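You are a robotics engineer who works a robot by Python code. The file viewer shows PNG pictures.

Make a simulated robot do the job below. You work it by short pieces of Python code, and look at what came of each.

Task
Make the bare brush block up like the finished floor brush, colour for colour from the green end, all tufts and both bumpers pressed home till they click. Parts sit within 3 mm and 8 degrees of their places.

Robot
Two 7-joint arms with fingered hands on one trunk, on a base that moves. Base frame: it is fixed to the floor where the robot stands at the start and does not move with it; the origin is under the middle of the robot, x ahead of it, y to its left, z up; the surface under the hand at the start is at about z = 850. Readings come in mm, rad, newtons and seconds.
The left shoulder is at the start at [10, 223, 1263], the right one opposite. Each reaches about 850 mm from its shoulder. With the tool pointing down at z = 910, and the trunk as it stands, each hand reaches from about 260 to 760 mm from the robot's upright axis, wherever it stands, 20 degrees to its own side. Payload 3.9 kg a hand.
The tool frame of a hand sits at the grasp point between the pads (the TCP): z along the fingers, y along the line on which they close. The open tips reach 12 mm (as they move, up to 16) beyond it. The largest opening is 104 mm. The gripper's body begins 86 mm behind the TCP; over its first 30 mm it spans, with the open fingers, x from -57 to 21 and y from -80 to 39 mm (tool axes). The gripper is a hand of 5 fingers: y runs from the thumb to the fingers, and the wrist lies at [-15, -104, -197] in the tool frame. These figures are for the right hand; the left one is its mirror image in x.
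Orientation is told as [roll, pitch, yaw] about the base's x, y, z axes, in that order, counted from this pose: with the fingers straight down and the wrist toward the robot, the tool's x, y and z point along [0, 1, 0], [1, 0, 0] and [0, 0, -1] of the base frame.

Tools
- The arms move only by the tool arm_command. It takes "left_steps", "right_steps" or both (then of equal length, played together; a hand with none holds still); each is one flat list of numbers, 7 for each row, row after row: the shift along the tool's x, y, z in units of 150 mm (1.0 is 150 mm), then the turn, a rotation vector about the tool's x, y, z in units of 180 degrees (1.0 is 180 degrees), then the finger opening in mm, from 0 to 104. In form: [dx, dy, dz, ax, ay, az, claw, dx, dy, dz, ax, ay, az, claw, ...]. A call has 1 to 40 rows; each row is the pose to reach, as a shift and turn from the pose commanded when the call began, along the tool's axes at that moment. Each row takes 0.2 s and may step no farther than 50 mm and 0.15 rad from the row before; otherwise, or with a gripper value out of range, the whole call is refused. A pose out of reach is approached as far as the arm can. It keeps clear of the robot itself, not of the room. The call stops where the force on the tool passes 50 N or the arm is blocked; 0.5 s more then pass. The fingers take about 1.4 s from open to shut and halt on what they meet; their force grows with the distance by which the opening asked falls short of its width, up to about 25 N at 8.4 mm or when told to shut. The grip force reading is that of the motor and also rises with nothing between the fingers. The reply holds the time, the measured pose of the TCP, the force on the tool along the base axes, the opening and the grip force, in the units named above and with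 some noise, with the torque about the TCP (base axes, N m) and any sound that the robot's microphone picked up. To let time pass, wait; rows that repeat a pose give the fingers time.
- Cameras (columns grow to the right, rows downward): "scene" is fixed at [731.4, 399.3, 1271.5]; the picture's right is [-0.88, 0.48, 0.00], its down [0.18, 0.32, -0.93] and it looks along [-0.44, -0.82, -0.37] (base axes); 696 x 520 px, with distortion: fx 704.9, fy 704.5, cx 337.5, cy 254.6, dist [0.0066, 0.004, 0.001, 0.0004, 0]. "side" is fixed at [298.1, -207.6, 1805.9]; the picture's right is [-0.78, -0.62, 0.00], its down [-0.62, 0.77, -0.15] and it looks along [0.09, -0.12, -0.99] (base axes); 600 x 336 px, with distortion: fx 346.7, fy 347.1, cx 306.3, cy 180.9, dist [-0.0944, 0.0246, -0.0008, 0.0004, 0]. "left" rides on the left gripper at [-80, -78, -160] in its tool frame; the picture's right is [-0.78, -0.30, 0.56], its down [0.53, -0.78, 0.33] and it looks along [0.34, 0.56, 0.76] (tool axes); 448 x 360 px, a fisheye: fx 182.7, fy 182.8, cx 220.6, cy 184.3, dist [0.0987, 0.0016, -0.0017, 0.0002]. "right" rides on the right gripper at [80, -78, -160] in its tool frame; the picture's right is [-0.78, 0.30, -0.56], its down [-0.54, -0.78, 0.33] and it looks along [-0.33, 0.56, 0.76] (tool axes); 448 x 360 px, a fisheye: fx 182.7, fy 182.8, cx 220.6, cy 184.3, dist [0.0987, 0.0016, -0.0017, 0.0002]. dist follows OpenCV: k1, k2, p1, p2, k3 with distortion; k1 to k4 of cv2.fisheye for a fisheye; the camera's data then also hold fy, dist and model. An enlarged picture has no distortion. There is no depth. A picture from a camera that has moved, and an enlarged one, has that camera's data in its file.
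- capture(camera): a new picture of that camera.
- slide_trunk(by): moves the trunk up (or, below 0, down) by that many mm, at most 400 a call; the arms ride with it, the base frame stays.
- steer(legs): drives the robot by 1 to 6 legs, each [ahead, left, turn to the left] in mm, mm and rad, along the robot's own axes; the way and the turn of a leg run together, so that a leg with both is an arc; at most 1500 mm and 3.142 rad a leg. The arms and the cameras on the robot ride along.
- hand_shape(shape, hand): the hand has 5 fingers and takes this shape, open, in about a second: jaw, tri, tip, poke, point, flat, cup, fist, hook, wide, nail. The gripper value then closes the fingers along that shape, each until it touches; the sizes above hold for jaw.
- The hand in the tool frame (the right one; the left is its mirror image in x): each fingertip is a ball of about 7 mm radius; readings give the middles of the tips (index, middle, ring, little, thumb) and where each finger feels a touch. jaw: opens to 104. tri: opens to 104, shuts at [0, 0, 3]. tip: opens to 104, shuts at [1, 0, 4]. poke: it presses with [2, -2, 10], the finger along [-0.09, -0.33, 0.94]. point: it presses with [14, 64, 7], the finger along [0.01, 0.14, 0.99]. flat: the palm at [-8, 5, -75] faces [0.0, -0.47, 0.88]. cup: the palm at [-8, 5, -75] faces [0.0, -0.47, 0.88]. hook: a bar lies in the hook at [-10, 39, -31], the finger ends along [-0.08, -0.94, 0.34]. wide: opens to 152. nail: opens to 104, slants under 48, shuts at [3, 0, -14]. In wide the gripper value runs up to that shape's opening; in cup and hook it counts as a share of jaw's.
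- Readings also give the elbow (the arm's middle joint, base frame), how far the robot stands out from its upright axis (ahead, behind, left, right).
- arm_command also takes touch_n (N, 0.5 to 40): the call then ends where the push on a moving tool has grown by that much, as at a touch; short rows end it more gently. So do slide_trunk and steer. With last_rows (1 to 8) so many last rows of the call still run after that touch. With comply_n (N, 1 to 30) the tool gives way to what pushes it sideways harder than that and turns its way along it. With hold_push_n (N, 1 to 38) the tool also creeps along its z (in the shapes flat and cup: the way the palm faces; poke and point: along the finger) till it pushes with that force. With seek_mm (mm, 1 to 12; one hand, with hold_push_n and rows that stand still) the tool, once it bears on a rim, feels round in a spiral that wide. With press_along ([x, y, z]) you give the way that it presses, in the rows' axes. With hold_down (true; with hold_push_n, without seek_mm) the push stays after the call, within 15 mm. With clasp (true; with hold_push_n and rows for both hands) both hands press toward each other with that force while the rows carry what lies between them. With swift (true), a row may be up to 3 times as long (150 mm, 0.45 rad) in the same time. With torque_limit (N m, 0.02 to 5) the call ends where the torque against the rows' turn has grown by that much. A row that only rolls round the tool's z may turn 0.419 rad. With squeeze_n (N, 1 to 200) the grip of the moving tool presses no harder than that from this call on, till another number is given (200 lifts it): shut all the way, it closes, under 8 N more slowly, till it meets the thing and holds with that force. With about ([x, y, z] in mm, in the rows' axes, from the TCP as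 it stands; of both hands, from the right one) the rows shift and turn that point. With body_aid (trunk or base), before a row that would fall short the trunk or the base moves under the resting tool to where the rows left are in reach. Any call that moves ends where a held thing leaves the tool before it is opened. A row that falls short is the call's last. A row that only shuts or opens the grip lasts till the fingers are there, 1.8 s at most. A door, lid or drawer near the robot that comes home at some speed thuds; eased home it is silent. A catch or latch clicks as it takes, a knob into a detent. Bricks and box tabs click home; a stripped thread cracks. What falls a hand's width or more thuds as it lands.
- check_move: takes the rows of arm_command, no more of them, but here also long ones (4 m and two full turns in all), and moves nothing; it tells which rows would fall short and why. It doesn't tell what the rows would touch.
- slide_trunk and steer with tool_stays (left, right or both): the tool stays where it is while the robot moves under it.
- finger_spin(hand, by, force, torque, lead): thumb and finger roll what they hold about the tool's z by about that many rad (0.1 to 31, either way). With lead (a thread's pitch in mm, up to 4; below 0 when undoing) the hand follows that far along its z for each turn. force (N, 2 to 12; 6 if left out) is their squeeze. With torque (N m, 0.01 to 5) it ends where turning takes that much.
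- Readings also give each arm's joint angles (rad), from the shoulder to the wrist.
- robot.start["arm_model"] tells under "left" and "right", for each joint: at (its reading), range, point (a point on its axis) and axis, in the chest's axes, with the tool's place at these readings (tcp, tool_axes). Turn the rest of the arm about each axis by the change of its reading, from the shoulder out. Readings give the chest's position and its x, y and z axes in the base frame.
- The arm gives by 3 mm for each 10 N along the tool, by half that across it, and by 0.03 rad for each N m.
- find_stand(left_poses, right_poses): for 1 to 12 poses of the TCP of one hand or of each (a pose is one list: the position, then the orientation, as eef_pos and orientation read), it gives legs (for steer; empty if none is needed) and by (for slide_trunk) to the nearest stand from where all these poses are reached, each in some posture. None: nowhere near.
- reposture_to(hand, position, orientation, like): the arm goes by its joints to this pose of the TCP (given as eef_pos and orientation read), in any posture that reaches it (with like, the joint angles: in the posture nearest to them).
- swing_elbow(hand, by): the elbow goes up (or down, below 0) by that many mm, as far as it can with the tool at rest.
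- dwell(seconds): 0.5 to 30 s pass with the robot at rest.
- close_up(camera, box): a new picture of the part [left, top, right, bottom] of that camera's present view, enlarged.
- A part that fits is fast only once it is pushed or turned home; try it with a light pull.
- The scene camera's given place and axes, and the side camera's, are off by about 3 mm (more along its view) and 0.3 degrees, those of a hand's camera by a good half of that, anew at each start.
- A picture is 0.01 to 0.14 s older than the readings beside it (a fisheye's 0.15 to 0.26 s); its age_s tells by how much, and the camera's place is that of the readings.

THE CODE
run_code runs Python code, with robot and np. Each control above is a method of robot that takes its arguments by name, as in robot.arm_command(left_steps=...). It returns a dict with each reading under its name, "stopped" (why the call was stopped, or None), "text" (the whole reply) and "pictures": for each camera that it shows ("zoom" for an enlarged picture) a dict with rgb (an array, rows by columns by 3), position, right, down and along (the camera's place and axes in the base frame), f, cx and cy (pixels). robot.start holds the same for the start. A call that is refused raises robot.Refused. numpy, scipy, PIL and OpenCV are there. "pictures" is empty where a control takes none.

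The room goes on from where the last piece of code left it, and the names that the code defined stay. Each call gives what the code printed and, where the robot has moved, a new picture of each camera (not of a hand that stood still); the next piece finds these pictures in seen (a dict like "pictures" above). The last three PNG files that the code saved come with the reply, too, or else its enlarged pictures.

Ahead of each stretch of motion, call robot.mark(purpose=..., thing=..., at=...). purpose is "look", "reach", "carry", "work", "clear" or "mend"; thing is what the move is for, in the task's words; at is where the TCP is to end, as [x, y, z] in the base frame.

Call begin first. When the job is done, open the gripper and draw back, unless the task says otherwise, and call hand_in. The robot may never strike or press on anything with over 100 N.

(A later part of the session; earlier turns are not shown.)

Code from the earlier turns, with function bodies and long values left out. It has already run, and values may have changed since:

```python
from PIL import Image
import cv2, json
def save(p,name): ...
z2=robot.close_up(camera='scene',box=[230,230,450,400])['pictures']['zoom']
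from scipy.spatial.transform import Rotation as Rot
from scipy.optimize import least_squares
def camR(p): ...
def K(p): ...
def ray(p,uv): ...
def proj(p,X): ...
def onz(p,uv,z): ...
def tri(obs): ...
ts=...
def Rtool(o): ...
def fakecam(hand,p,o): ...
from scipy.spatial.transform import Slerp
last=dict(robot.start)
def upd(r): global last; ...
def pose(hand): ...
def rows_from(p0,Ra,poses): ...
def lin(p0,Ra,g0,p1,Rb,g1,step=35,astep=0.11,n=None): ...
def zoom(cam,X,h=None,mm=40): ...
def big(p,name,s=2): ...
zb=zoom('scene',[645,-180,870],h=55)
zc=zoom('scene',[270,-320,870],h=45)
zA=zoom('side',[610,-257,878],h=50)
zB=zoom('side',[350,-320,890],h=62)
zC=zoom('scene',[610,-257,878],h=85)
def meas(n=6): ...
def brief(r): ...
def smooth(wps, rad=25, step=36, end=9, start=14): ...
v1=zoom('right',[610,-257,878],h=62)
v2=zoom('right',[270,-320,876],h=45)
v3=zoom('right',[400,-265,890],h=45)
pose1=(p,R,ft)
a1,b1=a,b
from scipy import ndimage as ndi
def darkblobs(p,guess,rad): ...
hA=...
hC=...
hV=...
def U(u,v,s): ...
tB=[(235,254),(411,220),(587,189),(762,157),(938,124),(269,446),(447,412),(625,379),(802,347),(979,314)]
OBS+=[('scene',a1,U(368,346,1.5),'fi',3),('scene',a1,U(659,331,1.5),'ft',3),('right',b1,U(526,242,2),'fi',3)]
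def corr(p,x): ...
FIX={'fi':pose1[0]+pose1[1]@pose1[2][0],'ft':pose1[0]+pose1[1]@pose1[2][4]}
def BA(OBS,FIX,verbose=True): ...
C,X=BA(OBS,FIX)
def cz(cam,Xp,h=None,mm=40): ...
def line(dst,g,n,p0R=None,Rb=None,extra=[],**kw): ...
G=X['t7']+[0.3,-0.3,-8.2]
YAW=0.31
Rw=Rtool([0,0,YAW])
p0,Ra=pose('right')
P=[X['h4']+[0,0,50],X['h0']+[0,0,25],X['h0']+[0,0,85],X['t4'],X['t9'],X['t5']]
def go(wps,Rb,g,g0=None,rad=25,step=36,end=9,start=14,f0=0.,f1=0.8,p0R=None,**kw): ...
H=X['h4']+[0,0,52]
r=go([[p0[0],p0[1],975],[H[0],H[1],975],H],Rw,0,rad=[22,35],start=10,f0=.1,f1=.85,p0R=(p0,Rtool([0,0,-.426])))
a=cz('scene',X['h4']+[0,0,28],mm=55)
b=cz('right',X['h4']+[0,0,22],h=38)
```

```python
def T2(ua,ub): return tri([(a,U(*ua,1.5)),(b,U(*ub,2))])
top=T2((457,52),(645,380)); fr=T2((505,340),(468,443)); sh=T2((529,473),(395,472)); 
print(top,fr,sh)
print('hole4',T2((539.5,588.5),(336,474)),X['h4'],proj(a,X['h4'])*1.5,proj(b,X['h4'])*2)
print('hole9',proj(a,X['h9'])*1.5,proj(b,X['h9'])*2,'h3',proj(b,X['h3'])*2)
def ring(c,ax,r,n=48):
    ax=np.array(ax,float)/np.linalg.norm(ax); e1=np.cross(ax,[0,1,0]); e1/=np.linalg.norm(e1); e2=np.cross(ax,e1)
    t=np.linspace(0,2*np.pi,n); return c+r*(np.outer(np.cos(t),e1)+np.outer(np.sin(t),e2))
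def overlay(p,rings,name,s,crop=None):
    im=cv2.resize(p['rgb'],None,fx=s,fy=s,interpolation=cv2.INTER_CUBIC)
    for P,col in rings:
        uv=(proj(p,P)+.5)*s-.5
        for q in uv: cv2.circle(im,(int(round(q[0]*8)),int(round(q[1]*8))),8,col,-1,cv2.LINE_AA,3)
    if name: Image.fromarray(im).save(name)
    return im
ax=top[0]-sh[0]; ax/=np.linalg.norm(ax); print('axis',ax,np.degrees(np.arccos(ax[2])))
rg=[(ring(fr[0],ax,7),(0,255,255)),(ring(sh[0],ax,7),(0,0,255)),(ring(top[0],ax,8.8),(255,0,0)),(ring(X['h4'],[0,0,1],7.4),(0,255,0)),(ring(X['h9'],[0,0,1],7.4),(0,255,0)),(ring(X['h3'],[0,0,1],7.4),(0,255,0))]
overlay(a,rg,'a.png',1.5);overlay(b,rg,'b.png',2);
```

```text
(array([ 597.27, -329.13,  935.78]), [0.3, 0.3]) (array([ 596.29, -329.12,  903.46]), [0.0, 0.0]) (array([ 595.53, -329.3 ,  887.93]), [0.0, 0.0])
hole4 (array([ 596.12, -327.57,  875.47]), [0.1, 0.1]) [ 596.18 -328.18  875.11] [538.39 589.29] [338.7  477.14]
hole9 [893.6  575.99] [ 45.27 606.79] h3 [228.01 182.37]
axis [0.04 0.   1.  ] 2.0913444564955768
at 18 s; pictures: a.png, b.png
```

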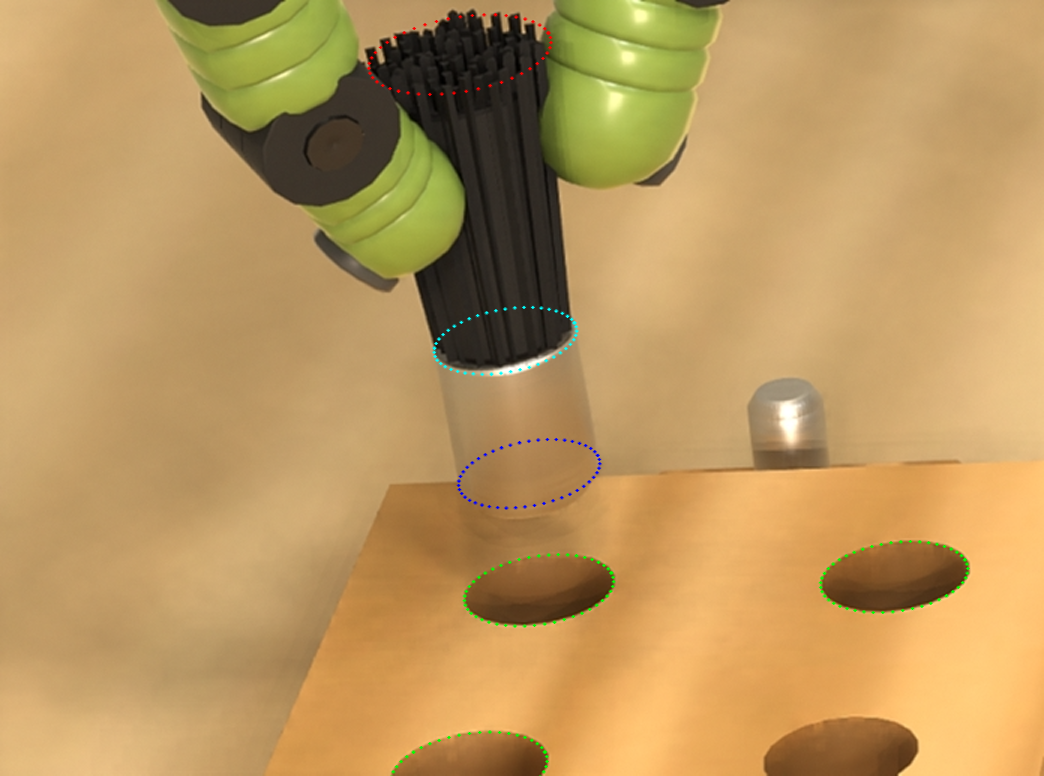

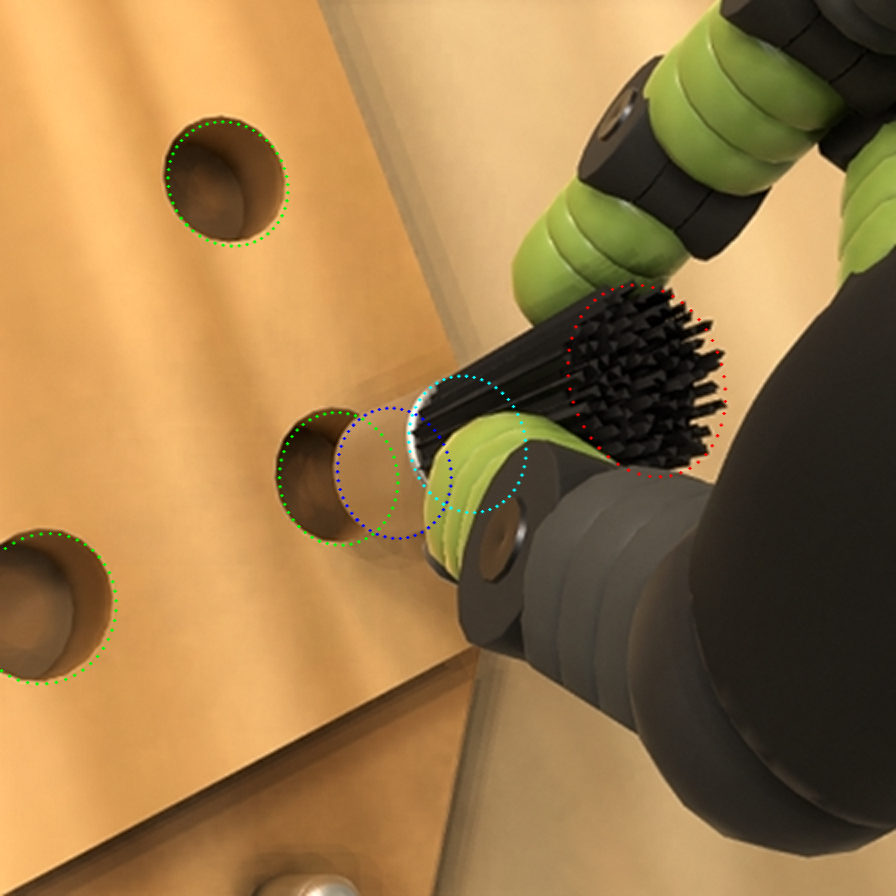

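```python
def align(tip,ax,hole,zt):
    # pose that puts the part's tip on the hole's axis at height zt, upright
    p0,Ra=pose('right'); ax=np.array(ax)/np.linalg.norm(ax)
    w=np.cross(ax,[0,0,1.]); D=Rot.from_rotvec(w/max(np.linalg.norm(w),1e-9)*np.arcsin(np.linalg.norm(w))).as_matrix()
    return np.array([hole[0],hole[1],zt])+D@(p0-tip),D@Ra
tip=sh[0]-2.5*ax; hole=T2((539.5,588.5),(336,474))[0]
p0,Ra=pose('right'); p1,R1=align(tip,ax,hole,hole[2]+3)
poses=[(p0+(p1-p0)*[.8,.8,.5],R1,0),(p1,R1,0)]+[(p1-[0,0,d],R1,0) for d in (3,6,10,14,18,21,23)]
robot.mark(purpose='carry',thing='black tuft',at=list(p1-[0,0,21]))
r=upd(robot.arm_command(right_steps=rows_from(p0,Ra,poses),touch_n=4)); brief(r); print(p1)
a=cz('scene',X['h4']+[0,0,18],mm=55); big(a,'a.png',1.5)
b=cz('right',X['h4']+[0,0,12],h=38); big(b,'b.png',2)
```

```text
stopped: stopped in row 8 (right hand): the force on the tool changed by as much as was asked; the commanded pose now lies on the row's line, as far along as the tool got
   time: 19.9
   right_eef_pos: [597.1, -325.6, 904.3]
   right_orientation: [-0.011, -0.041, 0.309]
   right_force: [0.1, 1.1, -0.6]
   right_moment: [-0.02, 0.0, -0.03]
   right_finger_gap: 11.5
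   right_finger_force: 16.9
   right_fingertips: [[1.4, 10.7, 4.0], [-8.3, -1.5, -59.1], [-24.8, -3.5, -65.6], [-38.3, -4.2, -71.3], [1.0, -14.0, 1.7]]
   right_touch: [[-0.1, 6.4, 3.0], -, -, -, [0.1, -8.6, 1.7]]
   heard: snap
   stopped in row 8 (right hand): the force on the tool changed by as much as was asked; the commanded pose now lies on the row's line, as far along as the tool got
[ 594.46 -326.81  920.51]
at 20 s; pictures: scene, right, side, a.png, b.png
```

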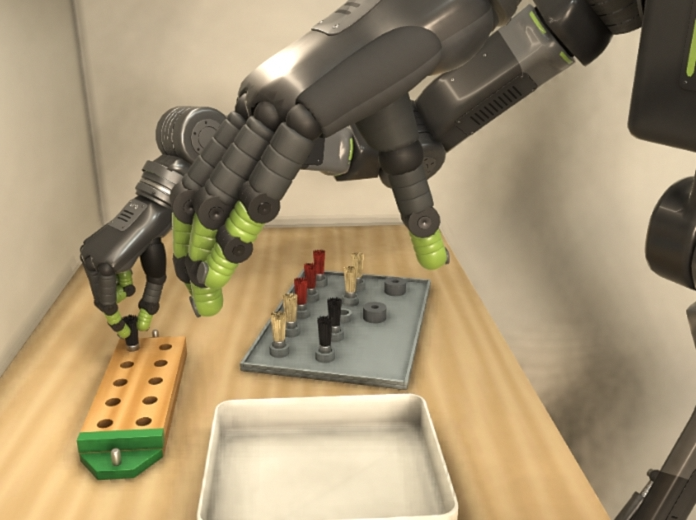

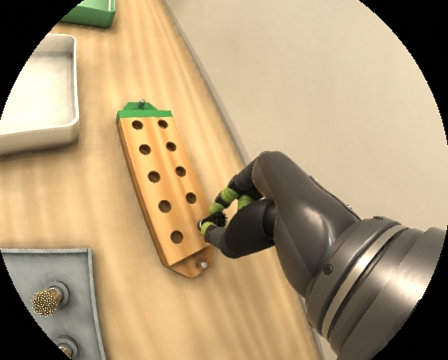

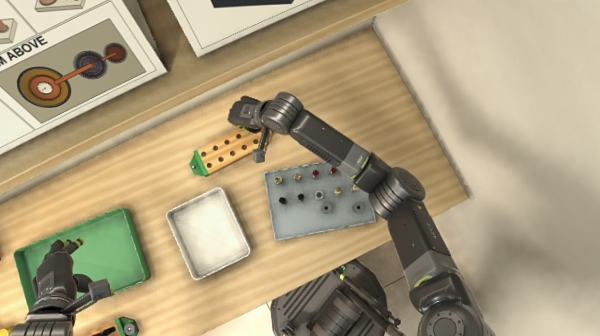

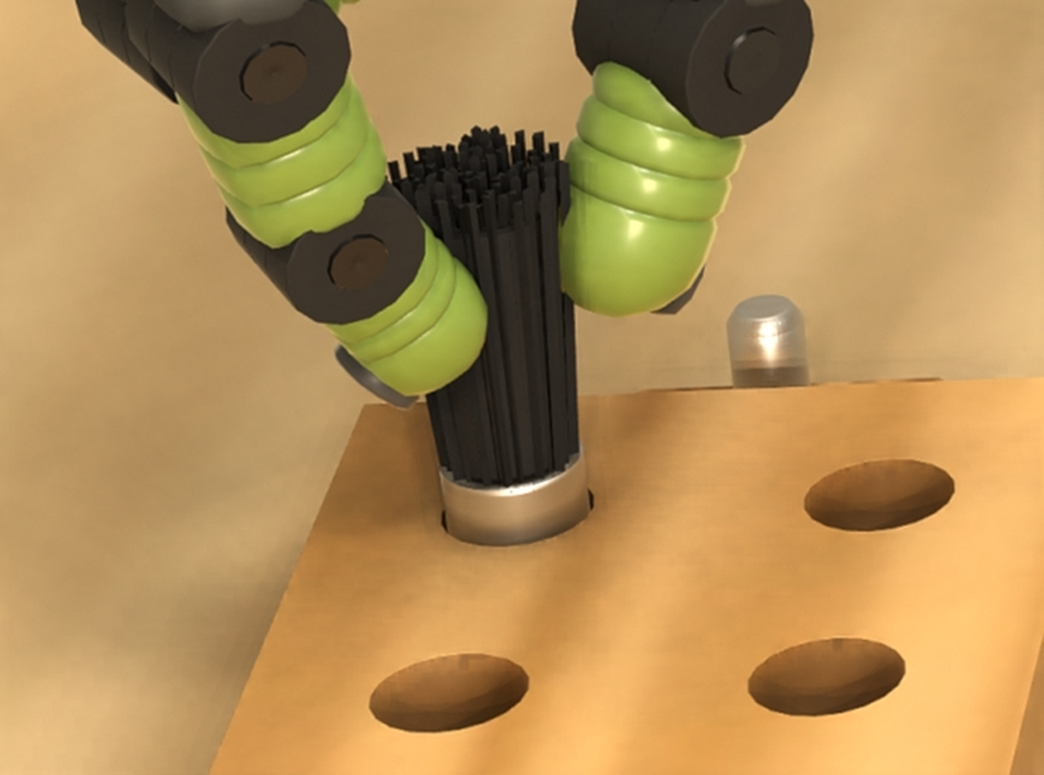

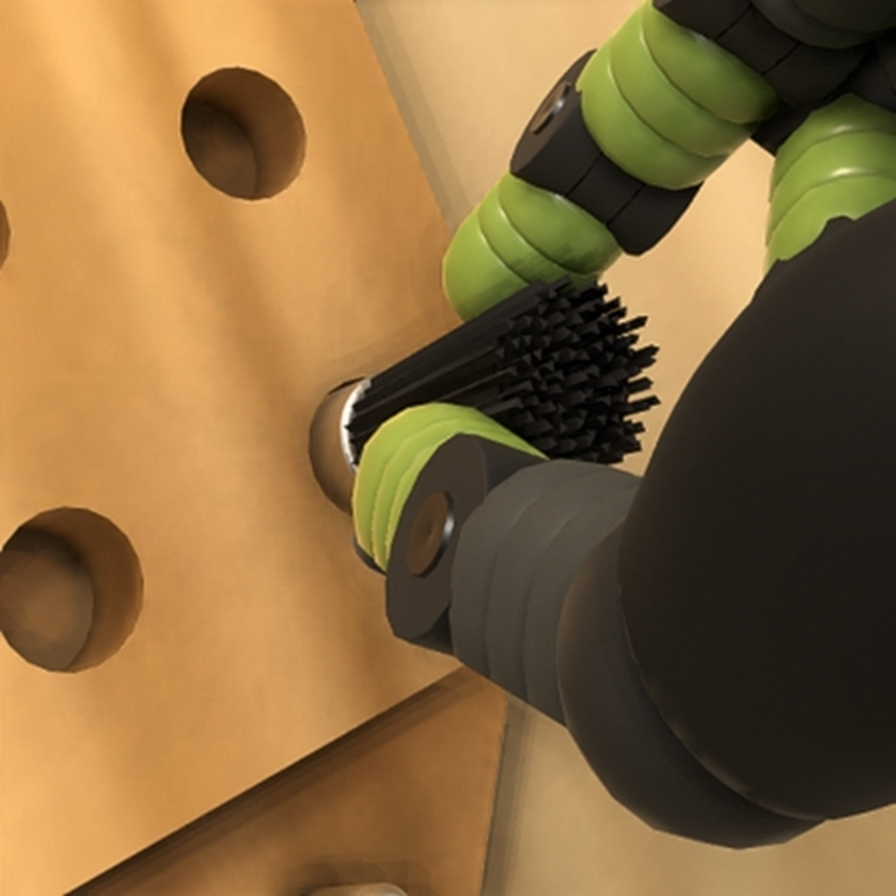

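```python
print(r['text'])
fr=T2((512,462),(402,442)); top=T2((478,166),(578,372)); print(fr,top)
for n in ('h3','h9','h8'): print(n,X[n],proj(a,X[n])*1.5,proj(b,X[n])*2)
print('h9',T2((879.5,495),(63,590)),'h3',T2((449.5,692),(242.5,133.5)))
m1=zoom('left',[525,325,885],h=30); big(m1,'a.png',2)
m2=zoom('left',[610,-257,880],h=45); big(m2,'b.png',2)
m3=zoom('side',[520,315,885],h=50); big(m3,'c.png',2)
```

```text
time: 19.9
left_eef_pos: [580.6, 109.1, 1134.8]
left_orientation: [-0.002, -0.001, -0.217]
left_force: [-0.2, -0.4, 0.0]
left_moment: [-0.01, -0.02, 0.0]
left_finger_gap: 103.6
left_finger_force: 0.0
left_shape: jaw
left_fingertips: [[-6.4, 57.7, 3.0], [11.1, 58.7, 5.4], [27.6, 60.0, 0.4], [42.0, 57.0, -19.4], [-0.1, -59.2, 1.7]]
left_joint angles: [1.656, 0.576, -1.477, 1.546, 1.182, -1.244, 0.806]
left_elbow: [293.3, 381.3, 1287.6]
right_eef_pos: [597.1, -325.6, 904.3]
right_orientation: [-0.011, -0.041, 0.309]
right_force: [0.1, 1.1, -0.6]
right_moment: [-0.02, 0.0, -0.03]
right_finger_gap: 11.5
right_finger_force: 16.9
right_shape: tip
right_fingertips: [[1.4, 10.7, 4.0], [-8.3, -1.5, -59.1], [-24.8, -3.5, -65.6], [-38.3, -4.2, -71.3], [1.0, -14.0, 1.7]]
right_touch: [[-0.1, 6.4, 3.0], -, -, -, [0.1, -8.6, 1.7]]
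right_joint angles: [0.646, 0.576, -0.347, 1.281, 0.801, -1.103, -0.209]
right_elbow: [195.3, -394.0, 1052.5]
right joints allow a turn about the tool's z of: [2.269, -1.047]
trunk travel left (down, up): [-377.0, 14.0]
robot x, y, heading: [1.5, -0.6, 0.001]
stands out: [659.0, 312.0, 453.0, 470.0]
chest position: [-26.2, -1.0, 1264.1]
chest axes: [[1.0, 0.0, -0.0036], [0.0, 1.0, 0.0007], [0.0036, -0.0007, 1.0]]
heard: snap
stopped in row 8 (right hand): the force on the tool changed by as much as was asked; the commanded pose now lies on the row's line, as far along as the tool got
(array([ 597.83, -327.74,  881.11]), [0.1, 0.1]) (array([ 597.34, -327.11,  914.3 ]), [0.4, 0.4])
h3 [ 611.03 -295.4   875.12] [462.13 691.08] [239.41 149.63]
h9 [ 563.44 -313.33  875.11] [893.26 494.46] [ 61.32 607.83]
h8 [ 578.28 -280.57  875.14] [838.19 676.24] [-72.16 247.98]
h9 (array([ 564.78, -312.3 ,  875.82]), [0.3, 0.3]) h3 (array([ 612.31, -294.32,  875.91]), [0.1, 0.1])
at 20 s; pictures: a.png, b.png, c.png
```

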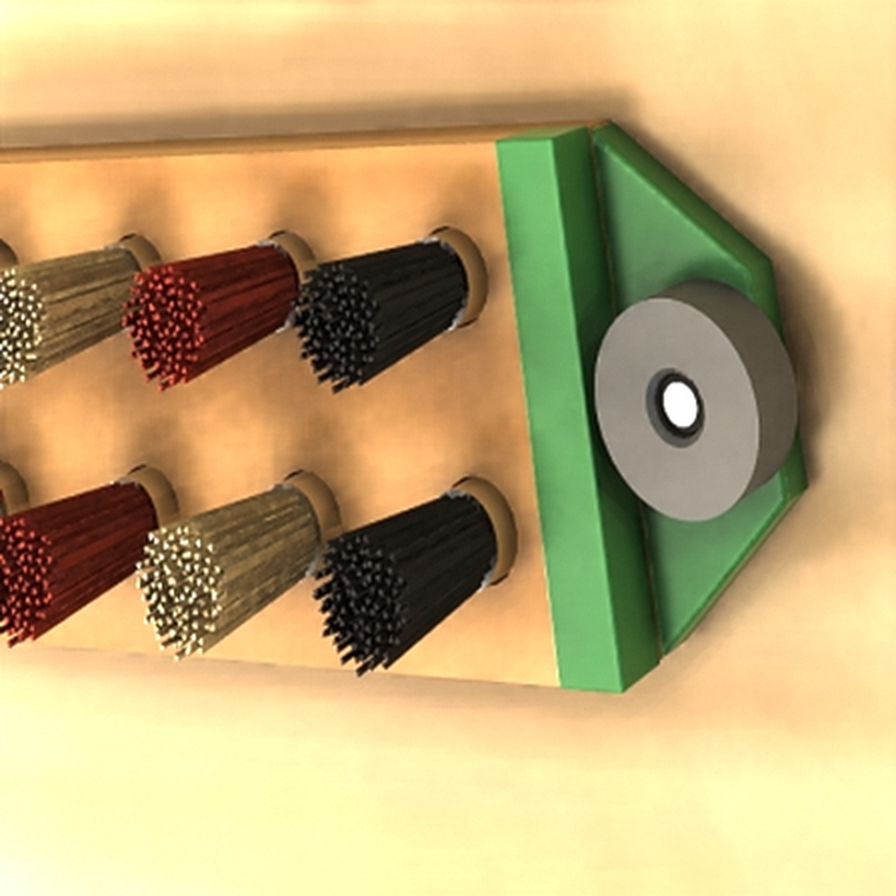

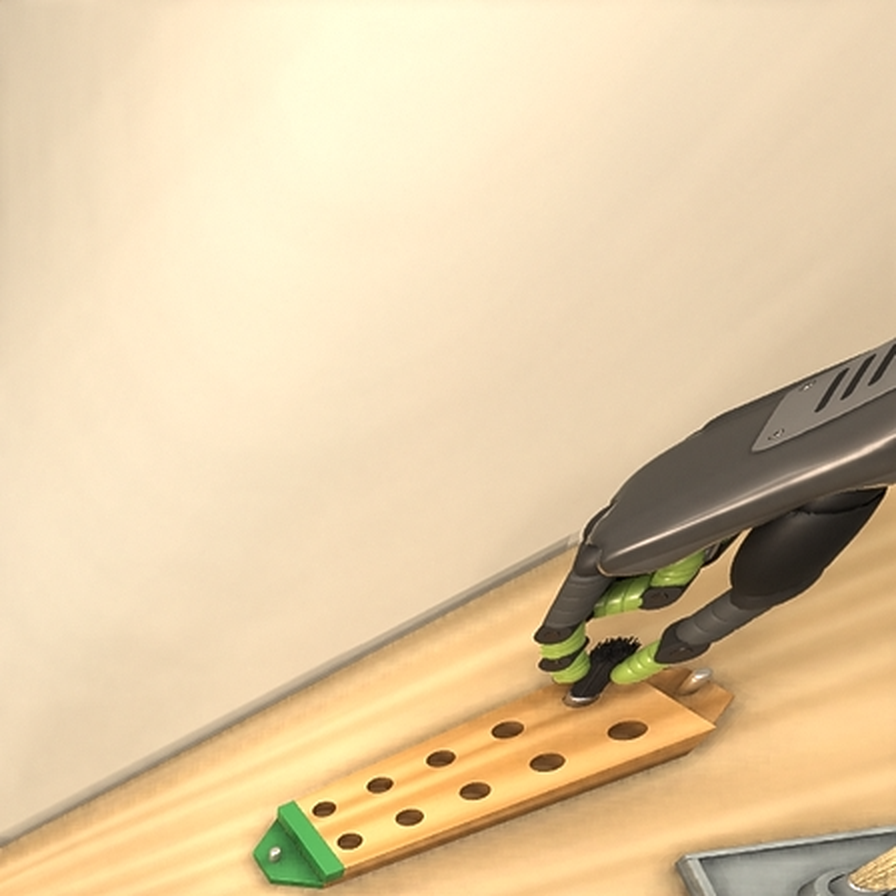

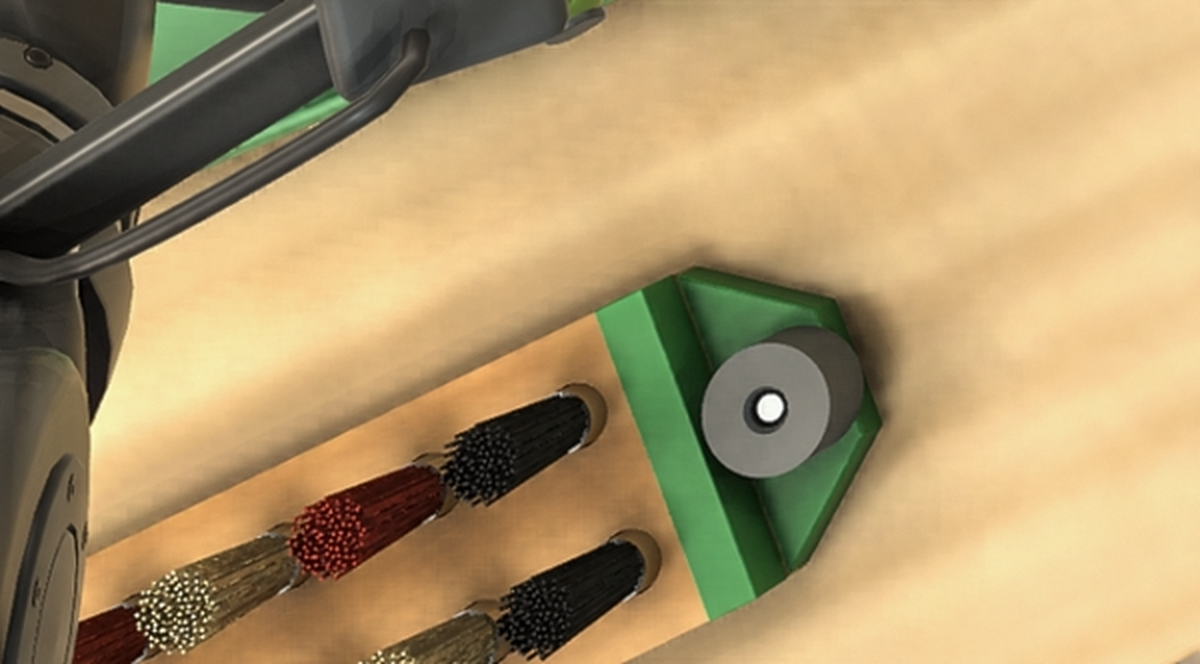

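```python
def pull(thing,d=3.0,g=0):
    p0,Ra=pose('right')
    robot.mark(purpose='work',thing=thing,at=list(p0+[0,0,d]))
    poses=[(p0+[0,0,d*.6],Ra,g),(p0+[0,0,d],Ra,g),(p0+[0,0,d],Ra,g),(p0+[0,0,d],Ra,g)]
    return upd(robot.arm_command(right_steps=rows_from(p0,Ra,poses),touch_n=3))
r=pull('black tuft'); brief(r)
a=cz('scene',X['h4']+[0,0,18],mm=55); big(a,'a.png',1.5)
```

```text
stopped: None
   time: 21.1
   right_eef_pos: [596.6, -326.2, 907.7]
   right_orientation: [-0.011, -0.041, 0.309]
   right_force: [0.5, 0.8, -1.7]
   right_mean force: [0.31, 0.4, -1.65]
   right_moment: [-0.02, 0.0, 0.02]
   right_finger_gap: 11.0
   right_finger_force: 11.1
   right_fingertips: [[0.9, 10.7, 3.8], [-8.3, -1.5, -59.1], [-24.8, -3.5, -65.6], [-38.3, -4.2, -71.3], [1.3, -12.7, 1.5]]
   right_touch: [[-1.4, 6.8, 4.7], -, -, -, [-0.5, -7.6, 1.6]]
at 21 s; pictures: scene, side, a.png
```

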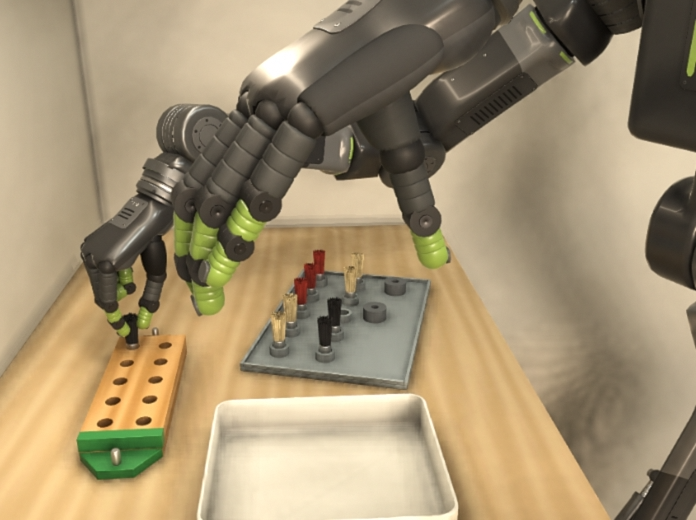

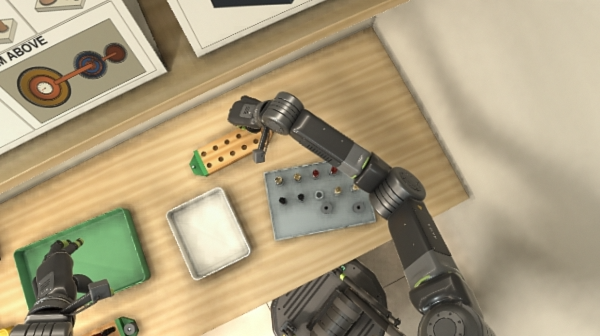

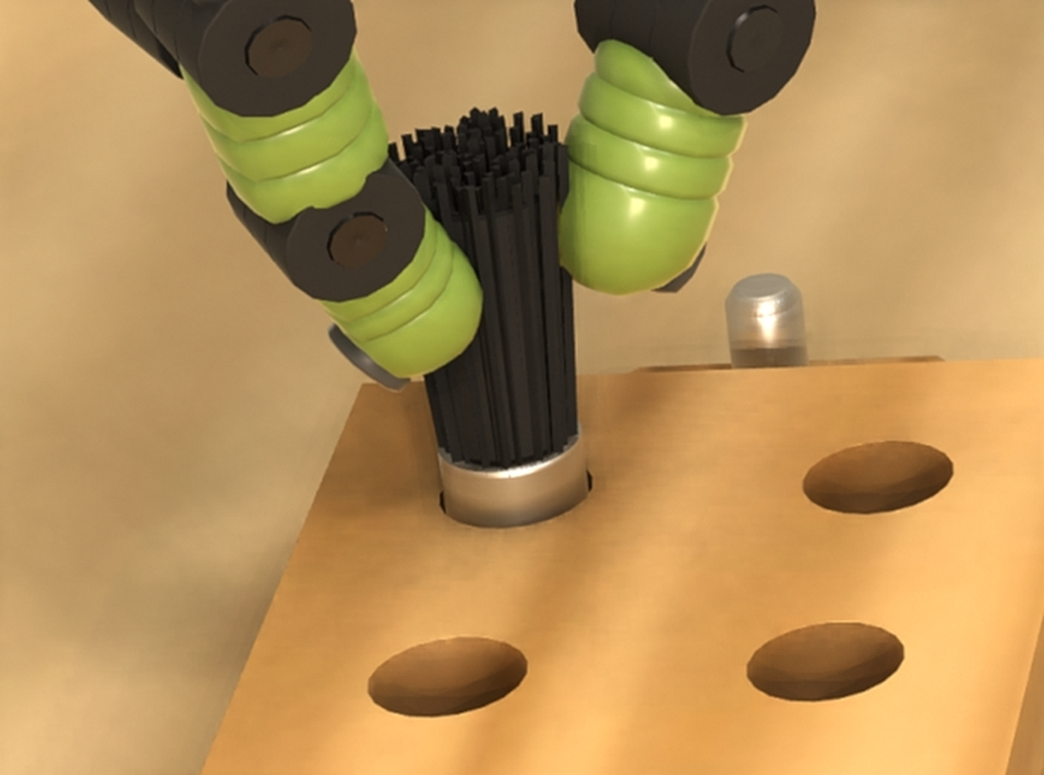

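```python
def release(thing,d=2.8,g=27):
    p0,Ra=pose('right'); q=p0-[0,0,d]
    robot.mark(purpose='clear',thing=thing,at=list(q))
    return upd(robot.arm_command(right_steps=rows_from(p0,Ra,[(q,Ra,0),(q,Ra,g)])))
PINCH=np.array([0.6,-1.0,0])   # middle of the pinch in the tool frame
def fetch(t,thing):
    G=X[t]-Rw@PINCH; G[2]=900.5
    p0,Ra=pose('right')
    robot.mark(purpose='reach',thing=thing,at=list(G))
    r=go([[p0[0],p0[1],952],[G[0],G[1],952],G+[0,0,17]],Rw,27,rad=[22,18],start=12,f0=.1)
    print('hover',r['stopped'],np.array(r['right_eef_pos'])-G,r['right_orientation'],r['right_force'])
    if r['stopped'] or np.hypot(*(np.array(r['right_eef_pos'])-G)[:2])>4.5: return False
    r=line(G,27,2,extra=[([0,0,0],0)])
    print('grip',r['stopped'],np.array(r['right_eef_pos'])-G,r['right_finger_gap'],r['right_finger_force'],r.get('right_touch'))
    return (not r['stopped']) and 8<r['right_finger_gap']<16
def carry(h,thing):
    p0,Ra=pose('right'); H=X[h]-Rw@PINCH+[0,0,49]
    robot.mark(purpose='carry',thing=thing,at=list(H-[0,0,20]))
    r=go([[p0[0],p0[1],975],[H[0],H[1],975],H],Rw,0,rad=[22,22],start=10); brief(r)
def look(h):
    global a,b
    a=cz('scene',X[h]+[0,0,24],mm=55); big(a,'a.png',1.5)
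    b=cz('right',X[h]+[0,0,18],h=38); big(b,'b.png',2)
r=release('black tuft'); brief(r)
for n in ['h%d'%i for i in range(10)]+['p0','p1']: X[n]=X[n]+[1.2,0.3,0]
if fetch('t8','natural tuft'):
    carry('h9','natural tuft'); look('h9')
```

```text
stopped: None
   time: 22.8
   right_eef_pos: [596.5, -326.7, 906.3]
   right_orientation: [-0.011, -0.041, 0.309]
   right_force: [0.3, -0.2, -0.2]
   right_moment: [-0.04, -0.01, 0.0]
   right_finger_gap: 26.4
   right_finger_force: 0.0
   right_fingertips: [[-0.2, 21.1, 4.6], [-8.0, -4.2, -48.2], [-25.2, -7.7, -57.5], [-37.6, -7.6, -62.9], [0.4, -21.5, 2.1]]
hover stopped in row 12 (right hand): the arm was blocked; the commanded pose is now the measured one [43.03  3.72 53.3 ] [-0.001, -0.003, 0.31] [0.0, -0.8, 0.1]
at 26 s; pictures: scene, right, side
```

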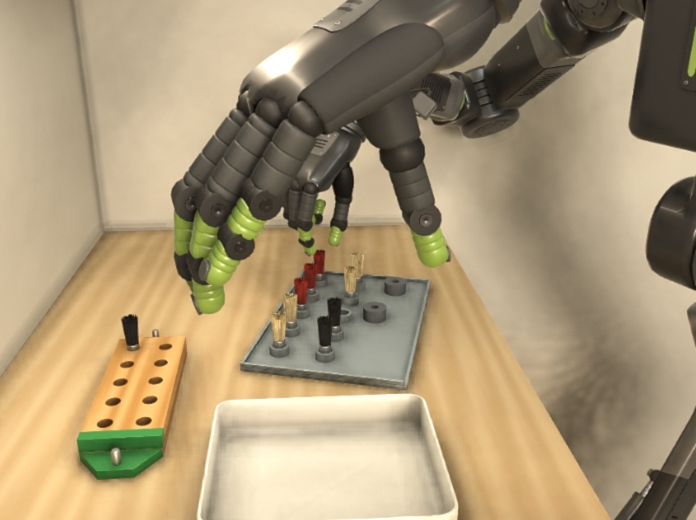

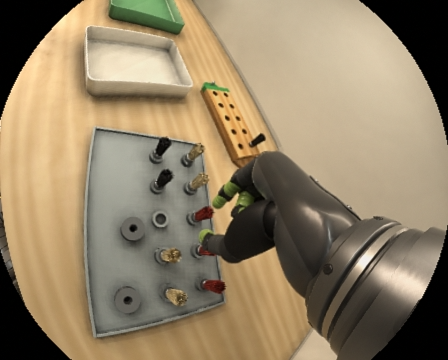

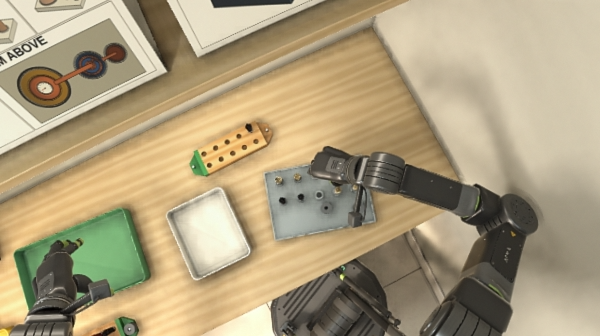

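```python
print(last['text'])
e=np.array(last['right_elbow'])
w1=cz('side',e,h=110); big(w1,'a.png',2)
w2=cz('scene',e,h=130); big(w2,'b.png',1.5)
sc=corr(seen['scene'],C['scene']); sd=corr(seen['side'],C['side'])
for uv in [(440,222),(105,230),(270,226)]: print(onz(sc,uv,847))
for uv in [(372,28),(467,193),(420,110)]: print(onz(sd,uv,847))
print(onz(sd,(432,272),0),onz(sd,(410,232),0))
```

```text
time: 25.6
left_eef_pos: [580.6, 109.0, 1135.5]
left_orientation: [-0.002, -0.001, -0.215]
left_force: [0.2, 0.1, 0.4]
left_moment: [0.03, -0.02, 0.0]
left_finger_gap: 103.6
left_finger_force: 0.1
left_shape: jaw
left_fingertips: [[-6.4, 57.7, 3.0], [11.1, 58.7, 5.4], [27.6, 60.0, 0.4], [42.0, 57.0, -19.4], [-0.1, -59.2, 1.7]]
left_joint angles: [1.656, 0.571, -1.477, 1.539, 1.183, -1.244, 0.805]
left_elbow: [293.4, 381.6, 1289.6]
right_eef_pos: [348.5, -342.7, 953.8]
right_orientation: [-0.001, -0.003, 0.31]
right_force: [0.0, -0.8, 0.1]
right_moment: [0.01, 0.0, 0.03]
right_finger_gap: 26.5
right_finger_force: 0.1
right_shape: tip
right_fingertips: [[0.0, 20.3, 4.4], [-8.0, -4.2, -48.2], [-25.1, -6.7, -54.5], [-35.6, -8.0, -60.6], [0.4, -21.5, 2.1]]
right_joint angles: [-0.286, 0.946, 0.244, 2.234, 0.958, -1.204, 0.112]
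right_elbow: [-22.3, -492.4, 1076.3]
right joints allow a turn about the tool's z of: [1.222, -3.491]
the right forearm leant on something, up to 33 N
trunk travel left (down, up): [-377.0, 15.0]
robot x, y, heading: [1.6, -0.6, 0.002]
stands out: [658.0, 313.0, 452.0, 571.0]
chest position: [-28.4, -1.0, 1262.2]
chest axes: [[1.0, 0.0014, -0.0022], [-0.0014, 1.0, 0.0006], [0.0022, -0.0006, 1.0]]
stops so far: 1
stopped in row 12 (right hand): the arm was blocked; the commanded pose is now the measured one
[ -17.55 -579.14  847.  ]
[ 528.45 -830.94  847.  ]
[ 263.6  -708.99  847.  ]
[ 527.22 -812.85  847.  ]
[  11.79 -575.75  847.  ]
[ 260.46 -689.45  847.  ]
[-334.45 -450.62    0.  ] [-120.8  -543.92    0.  ]
at 26 s; pictures: a.png, b.png
```

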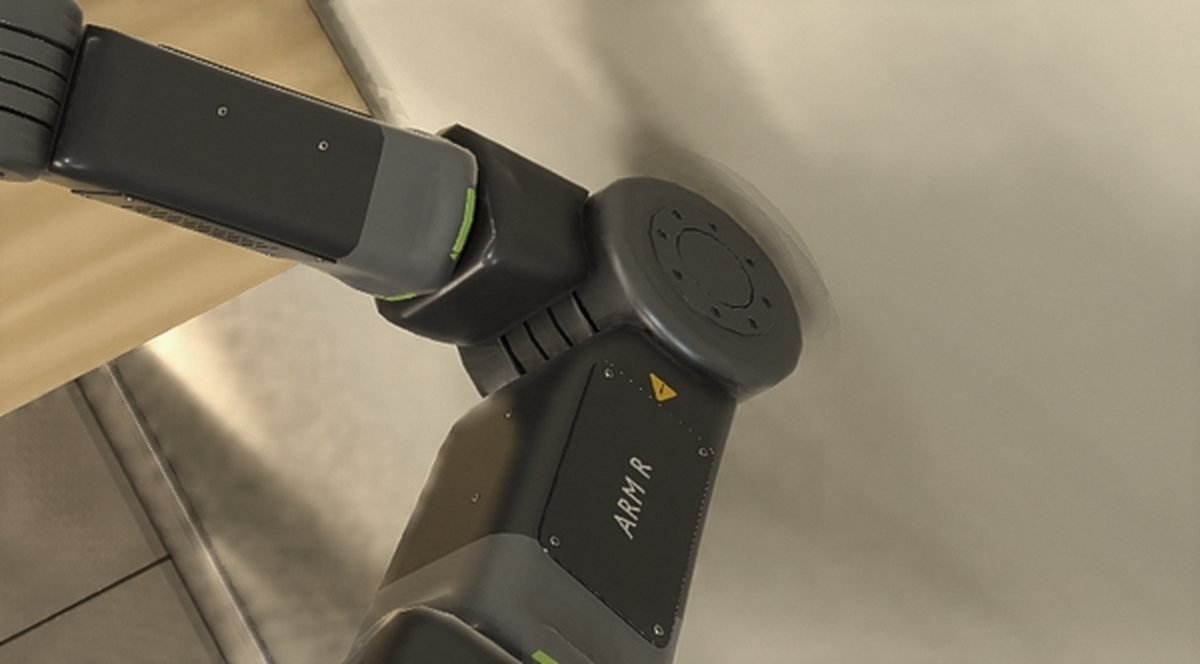

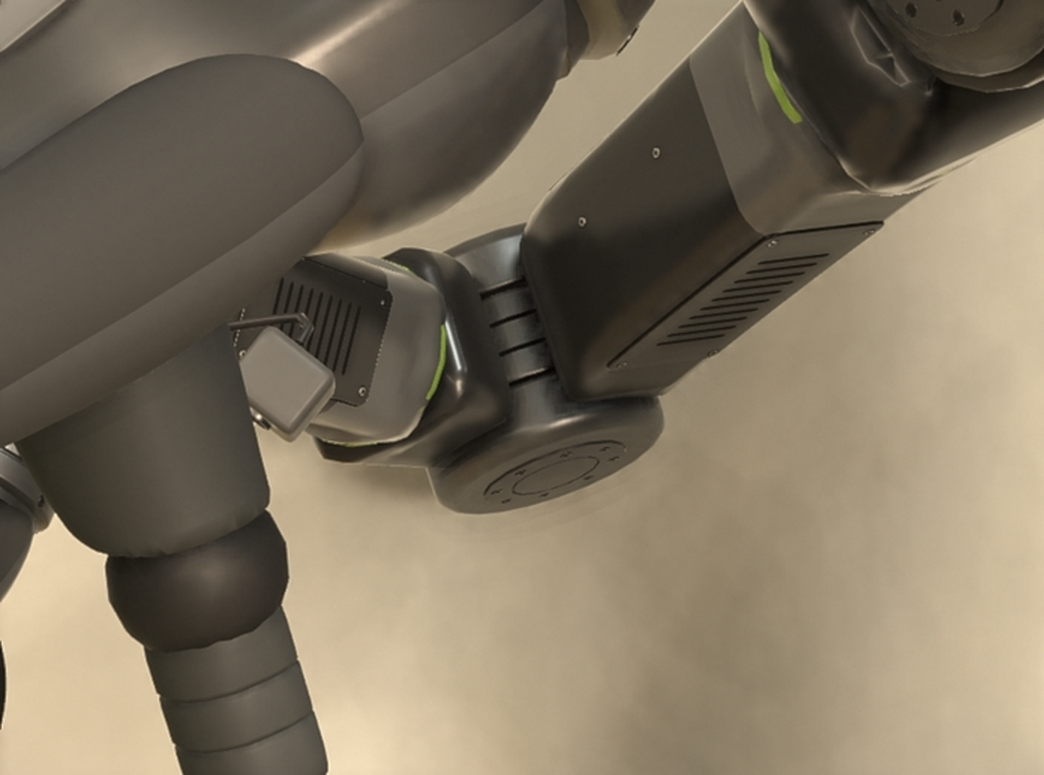

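```python
p0,Ra=pose('right')
cm=robot.check_move(right_steps=rows_from(p0,Ra,[(X['t8']+[0,0,10],Rtool([0,0,-.6]),27)])); print({k:v for k,v in cm.items() if k!='pictures'})
AM=robot.start['arm_model']['right']; at=np.array(AM['at']); PT=np.array(AM['point']); AX=np.array(AM['axis']); AX/=np.linalg.norm(AX,axis=1)[:,None]; RG=np.array(AM['range'])
CH=np.array(last['chest position']); CA=np.array(last['chest axes']).T
def fk(q,ch=None,ca=None):
    ch=CH if ch is None else ch; ca=CA if ca is None else ca
    R=np.eye(3);t=np.zeros(3);P=[];A=[]
    for i in range(7):
        P.append(R@PT[i]+t);A.append(R@AX[i])
        Ri=Rot.from_rotvec(AX[i]*(q[i]-at[i])).as_matrix(); t=t+R@(PT[i]-Ri@PT[i]); R=R@Ri
    tcp=R@np.array(AM['tcp'])+t; Rt=R@np.array(AM['tool_axes']).T
    return ca@tcp+ch,ca@Rt,np.array(P)@ca.T+ch,np.array(A)@ca.T
qn=np.array(last['right_joint angles']); f=fk(qn); print(f[0],f[2][3],last['right_eef_pos'],last['right_elbow'])
def ikstep(q,p,R,ch=None,ca=None,W=None):
    for it in range(6):
        t,Rt,P,A=fk(q,ch,ca); J=np.r_[np.cross(A,t-P).T/1000,A.T]
        e=np.r_[(p-t)/1000,Rot.from_matrix(R@Rt.T).as_rotvec()]
        q=q+np.linalg.pinv(J)@e
    return q
def simpath(q,wps,yaw1,n=40,ch=None,ca=None):
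    t,Rt,_,_=fk(q,ch,ca); P,tt=smooth([t]+list(wps),22,step=12); sl=Slerp([0,1],Rot.from_matrix([Rt,Rtool([0,0,yaw1])])); E=[]
    for p,s in zip(P,np.clip((tt-.1)/.7,0,1)):
        q=ikstep(q,p,sl(s).as_matrix(),ch,ca); E.append(fk(q,ch,ca)[2][3])
    return q,np.array(E)
q=np.array([0.089,1.037,0.614,2.004,1.157,-1.742,0.098])
q,E=simpath(q,[[337,-309,980],[337,-309,902]],-.426); print(q,E[-1])
q,E=simpath(q,[[337,-309,975],[596,-328,975],[596,-327,904]],.31); print(q,E[-1],'real .646 .576 -.347 1.281 .801 -1.103 -.209')
q,E=simpath(np.array([0.646,0.576,-0.347,1.281,0.801,-1.103,-0.209]),[[596,-328,952],[348,-343,953]],.31); print(q,E[-1],qn)
NW=np.array([.413,.911,0]); 
for z in (960,1000,1040): print(onz(sd,(477,229),z), onz(sd,(477,229),z)@NW+535)
print(onz(sd,(520,213),1076+50))
```

```text
{'stopped': None, 'text': 'every row is in reach\nright fingertips at the last pose, as now bent (base frame): [[321.0, -357.0, 913.0], [296.0, -350.0, 965.0], [284.0, -362.0, 972.0], [277.0, -371.0, 978.0], [286.0, -333.0, 914.0]]', 'every row is in reach': '', 'right fingertips at the last pose, as now bent (base frame)': [[321.0, -357.0, 913.0], [296.0, -350.0, 965.0], [284.0, -362.0, 972.0], [277.0, -371.0, 978.0], [286.0, -333.0, 914.0]]}
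[ 347.79 -340.88  954.81] [ -23.45 -490.06 1078.08] [348.5, -342.7, 953.8] [-22.3, -492.4, 1076.3]
[-0.18  0.65 -0.11  2.34  0.15 -1.55  0.88] [ -15.49 -418.58 1002.23]
[ 0.68  0.56 -0.34  1.23  0.8  -1.15 -0.23] [ 201.96 -388.51 1055.3 ] real .646 .576 -.347 1.281 .801 -1.103 -.209
[-0.28  0.94  0.25  2.22  0.96 -1.21  0.1 ] [ -23.37 -488.97 1076.48] [-0.29  0.95  0.24  2.23  0.96 -1.2   0.11]
[ -25.9  -474.85  960.  ] 91.712729108708
[ -10.47 -462.19 1000.  ] 109.62206413883928
[   4.95 -449.52 1040.  ] 127.53139916897061
[ -15.37 -504.51 1126.  ]
at 26 s; pictures: scene, side
```

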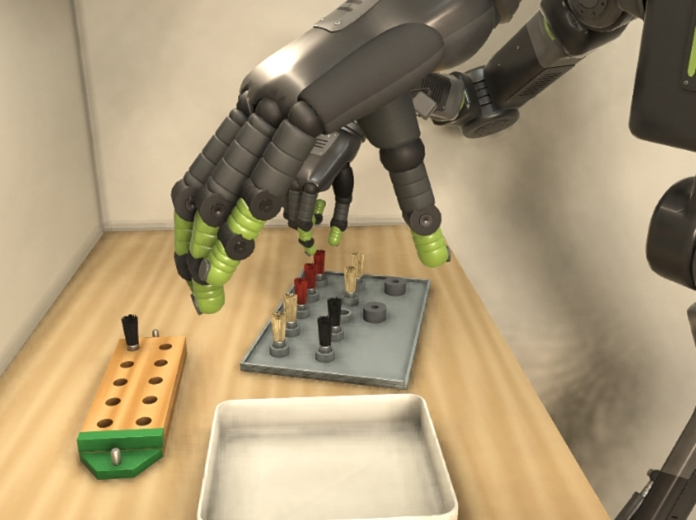

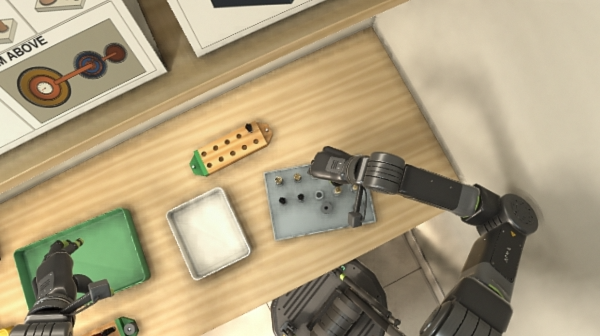

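```python
def swing(q,dz):
    t,Rt,P,A=fk(q); z0=P[3][2]
    for i in range(400):
        t_,R_,P,A=fk(q)
        if P[3][2]<=z0+dz: break
        J=np.r_[np.cross(A,t_-P).T/1000,A.T]; n=np.linalg.svd(J)[2][-1]
        if fk(q+n*.01)[2][3][2]>P[3][2]: n=-n
        q=ikstep(q+n*.01,t,Rt)
    return q
PLAN=[('t8','h9'),('t9','h3'),('t2','h8'),('t3','h2'),('t1','h7'),('t0','h1'),('t4','h6'),('b1','p1'),('b0','p0'),('t6','h0'),('t5','h5')]
def simplan(q,yt,yb=.31,ch=None):
    out=[]
    for t,h in PLAN:
        zt=900 if t[0]=='t' else 868
        cur=fk(q,ch)[0]
        q,E=simpath(q,[[cur[0],cur[1],956],[*X[t][:2],956],[*X[t][:2],zt]],yt,ch=ch); qt=q.copy(); et=E[-1]
        q,E2=simpath(q,[[*X[t][:2],975],[*X[h][:2],975],[*X[h][:2],zt]],yb,ch=ch)
        out.append((t,int((np.r_[E,E2]@NW).min()+535),round(float(np.minimum(qt-RG[:,0],RG[:,1]-qt).min()),2),et.round().astype(int).tolist()))
    return out
for yt in (-.43,-.8):
    for dz in (0,-60,-100):
        print(yt,dz,[o[:3] for o in simplan(swing(qn,dz),yt)])
for dz in (-80,-120): 
    o=simplan(swing(qn,dz),.31); print(.31,dz,o)
```

```text
-0.43 0 [('t8', 76, 0.13), ('t9', 92, 0.11), ('t2', 129, 0.33), ('t3', 92, 0.29), ('t1', 162, 0.4), ('t0', 211, 0.42), ('t4', 60, 0.27), ('b1', 31, 0.06), ('b0', 104, -0.36), ('t6', 196, -0.12), ('t5', 361, -1.27)]
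-0.43 -60 [('t8', 128, 0.13), ('t9', 152, 0.11), ('t2', 186, 0.33), ('t3', 154, 0.29), ('t1', 211, 0.4), ('t0', 249, 0.4), ('t4', 120, 0.27), ('b1', 85, 0.06), ('b0', 118, 0.14), ('t6', 170, 0.26), ('t5', 216, 0.32)]
-0.43 -100 [('t8', 185, 0.13), ('t9', 216, 0.11), ('t2', 246, 0.33), ('t3', 219, 0.29), ('t1', 266, 0.4), ('t0', 297, 0.41), ('t4', 186, 0.27), ('b1', 157, 0.06), ('b0', 182, 0.14), ('t6', 222, 0.26), ('t5', 259, 0.33)]
-0.8 0 [('t8', 76, 0.14), ('t9', 128, 0.1), ('t2', 182, 0.27), ('t3', 149, 0.29), ('t1', 220, 0.22), ('t0', 267, 0.19), ('t4', 116, 0.25), ('b1', 88, 0.05), ('b0', 149, 0.18), ('t6', 209, 0.12), ('t5', 256, 0.08)]
-0.8 -60 [('t8', 128, 0.14), ('t9', 194, 0.1), ('t2', 237, 0.28), ('t3', 210, 0.29), ('t1', 268, 0.24), ('t0', 308, 0.22), ('t4', 181, 0.25), ('b1', 155, 0.05), ('b0', 195, 0.18), ('t6', 249, 0.14), ('t5', 290, 0.12)]
-0.8 -100 [('t8', 186, 0.14), ('t9', 260, 0.1), ('t2', 296, 0.32), ('t3', 274, 0.29), ('t1', 322, 0.3), ('t0', 350, 0.29), ('t4', 249, 0.25), ('b1', 226, 0.05), ('b0', 256, 0.18), ('t6', 302, 0.21), ('t5', 336, 0.19)]
0.31 -80 [('t8', 141, 0.27, [-74, -384, 991]), ('t9', 116, 0.28, [-109, -386, 1006]), ('t2', 133, 0.46, [-4, -430, 1010]), ('t3', 103, 0.45, [-43, -441, 1025]), ('t1', 145, 0.5, [36, -440, 1020]), ('t0', 181, 0.57, [78, -423, 1013]), ('t4', 72, 0.46, [-82, -455, 1053]), ('b1', 44, 0.2, [-163, -432, 1081]), ('b0', 38, 0.23, [-41, -509, 1114]), ('t6', 84, 0.33, [38, -506, 1103]), ('t5', 133, 0.4, [78, -475, 1067])]
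0.31 -120 [('t8', 221, 0.27, [-44, -311, 952]), ('t9', 194, 0.28, [-71, -320, 961]), ('t2', 216, 0.46, [15, -351, 962]), ('t3', 187, 0.45, [-16, -363, 968]), ('t1', 226, 0.5, [43, -358, 966]), ('t0', 251, 0.57, [77, -346, 967]), ('t4', 150, 0.46, [-50, -382, 983]), ('b1', 131, 0.2, [-153, -331, 1001]), ('b0', 137, 0.23, [-87, -383, 995]), ('t6', 164, 0.33, [5, -408, 993]), ('t5', 195, 0.4, [50, -395, 987])]
at 26 s; pictures: none, as the robot has not moved
```

```python
print(simplan(swing(qn,-100),-.3))
robot.mark(purpose='mend',thing='elbow off the wall',at=list(pose('right')[0]))
r=upd(robot.swing_elbow(hand='right',by=-100)); brief(r); print(r['right_elbow'],r['right_joint angles'],np.array(r['right_elbow'])@NW+535)
print(simplan(np.array(r['right_joint angles']),-.3))
```

```text
[('t8', 185, 0.14, [-64, -296, 952]), ('t9', 201, 0.13, [-95, -298, 962]), ('t2', 229, 0.34, [7, -333, 955]), ('t3', 200, 0.3, [-29, -344, 961]), ('t1', 247, 0.4, [42, -335, 957]), ('t0', 277, 0.46, [79, -318, 957]), ('t4', 165, 0.29, [-64, -357, 974]), ('b1', 135, 0.07, [-169, -313, 1004]), ('b0', 159, 0.14, [-81, -375, 988]), ('t6', 196, 0.25, [18, -380, 976]), ('t5', 234, 0.35, [63, -358, 969])]
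stopped: None
   time: 26.9
   right_eef_pos: [347.9, -341.4, 952.5]
   right_orientation: [0.001, -0.003, 0.31]
   right_force: [1.0, 0.4, 0.4]
   right_moment: [-0.01, -0.04, 0.01]
   right_finger_gap: 26.5
   right_finger_force: 0.0
   right_fingertips: [[0.0, 20.3, 4.4], [-8.0, -4.2, -48.2], [-25.1, -6.7, -54.5], [-35.6, -8.0, -60.6], [0.4, -21.5, 2.1]]
   stops so far: 1
[0.7, -392.6, 981.7] [-0.101, 0.517, 0.382, 2.234, 0.815, -1.581, -0.197] 177.63049999999998
[('t8', 177, 0.14, [-66, -304, 955]), ('t9', 193, 0.13, [-99, -306, 966]), ('t2', 221, 0.34, [5, -341, 958]), ('t3', 192, 0.3, [-31, -352, 965]), ('t1', 239, 0.4, [42, -343, 960]), ('t0', 270, 0.46, [79, -326, 960]), ('t4', 156, 0.29, [-68, -366, 979]), ('b1', 126, 0.07, [-170, -323, 1009]), ('b0', 149, 0.14, [-78, -386, 994]), ('t6', 188, 0.25, [20, -389, 981]), ('t5', 227, 0.35, [65, -367, 974])]
at 27 s; pictures: scene, side
```

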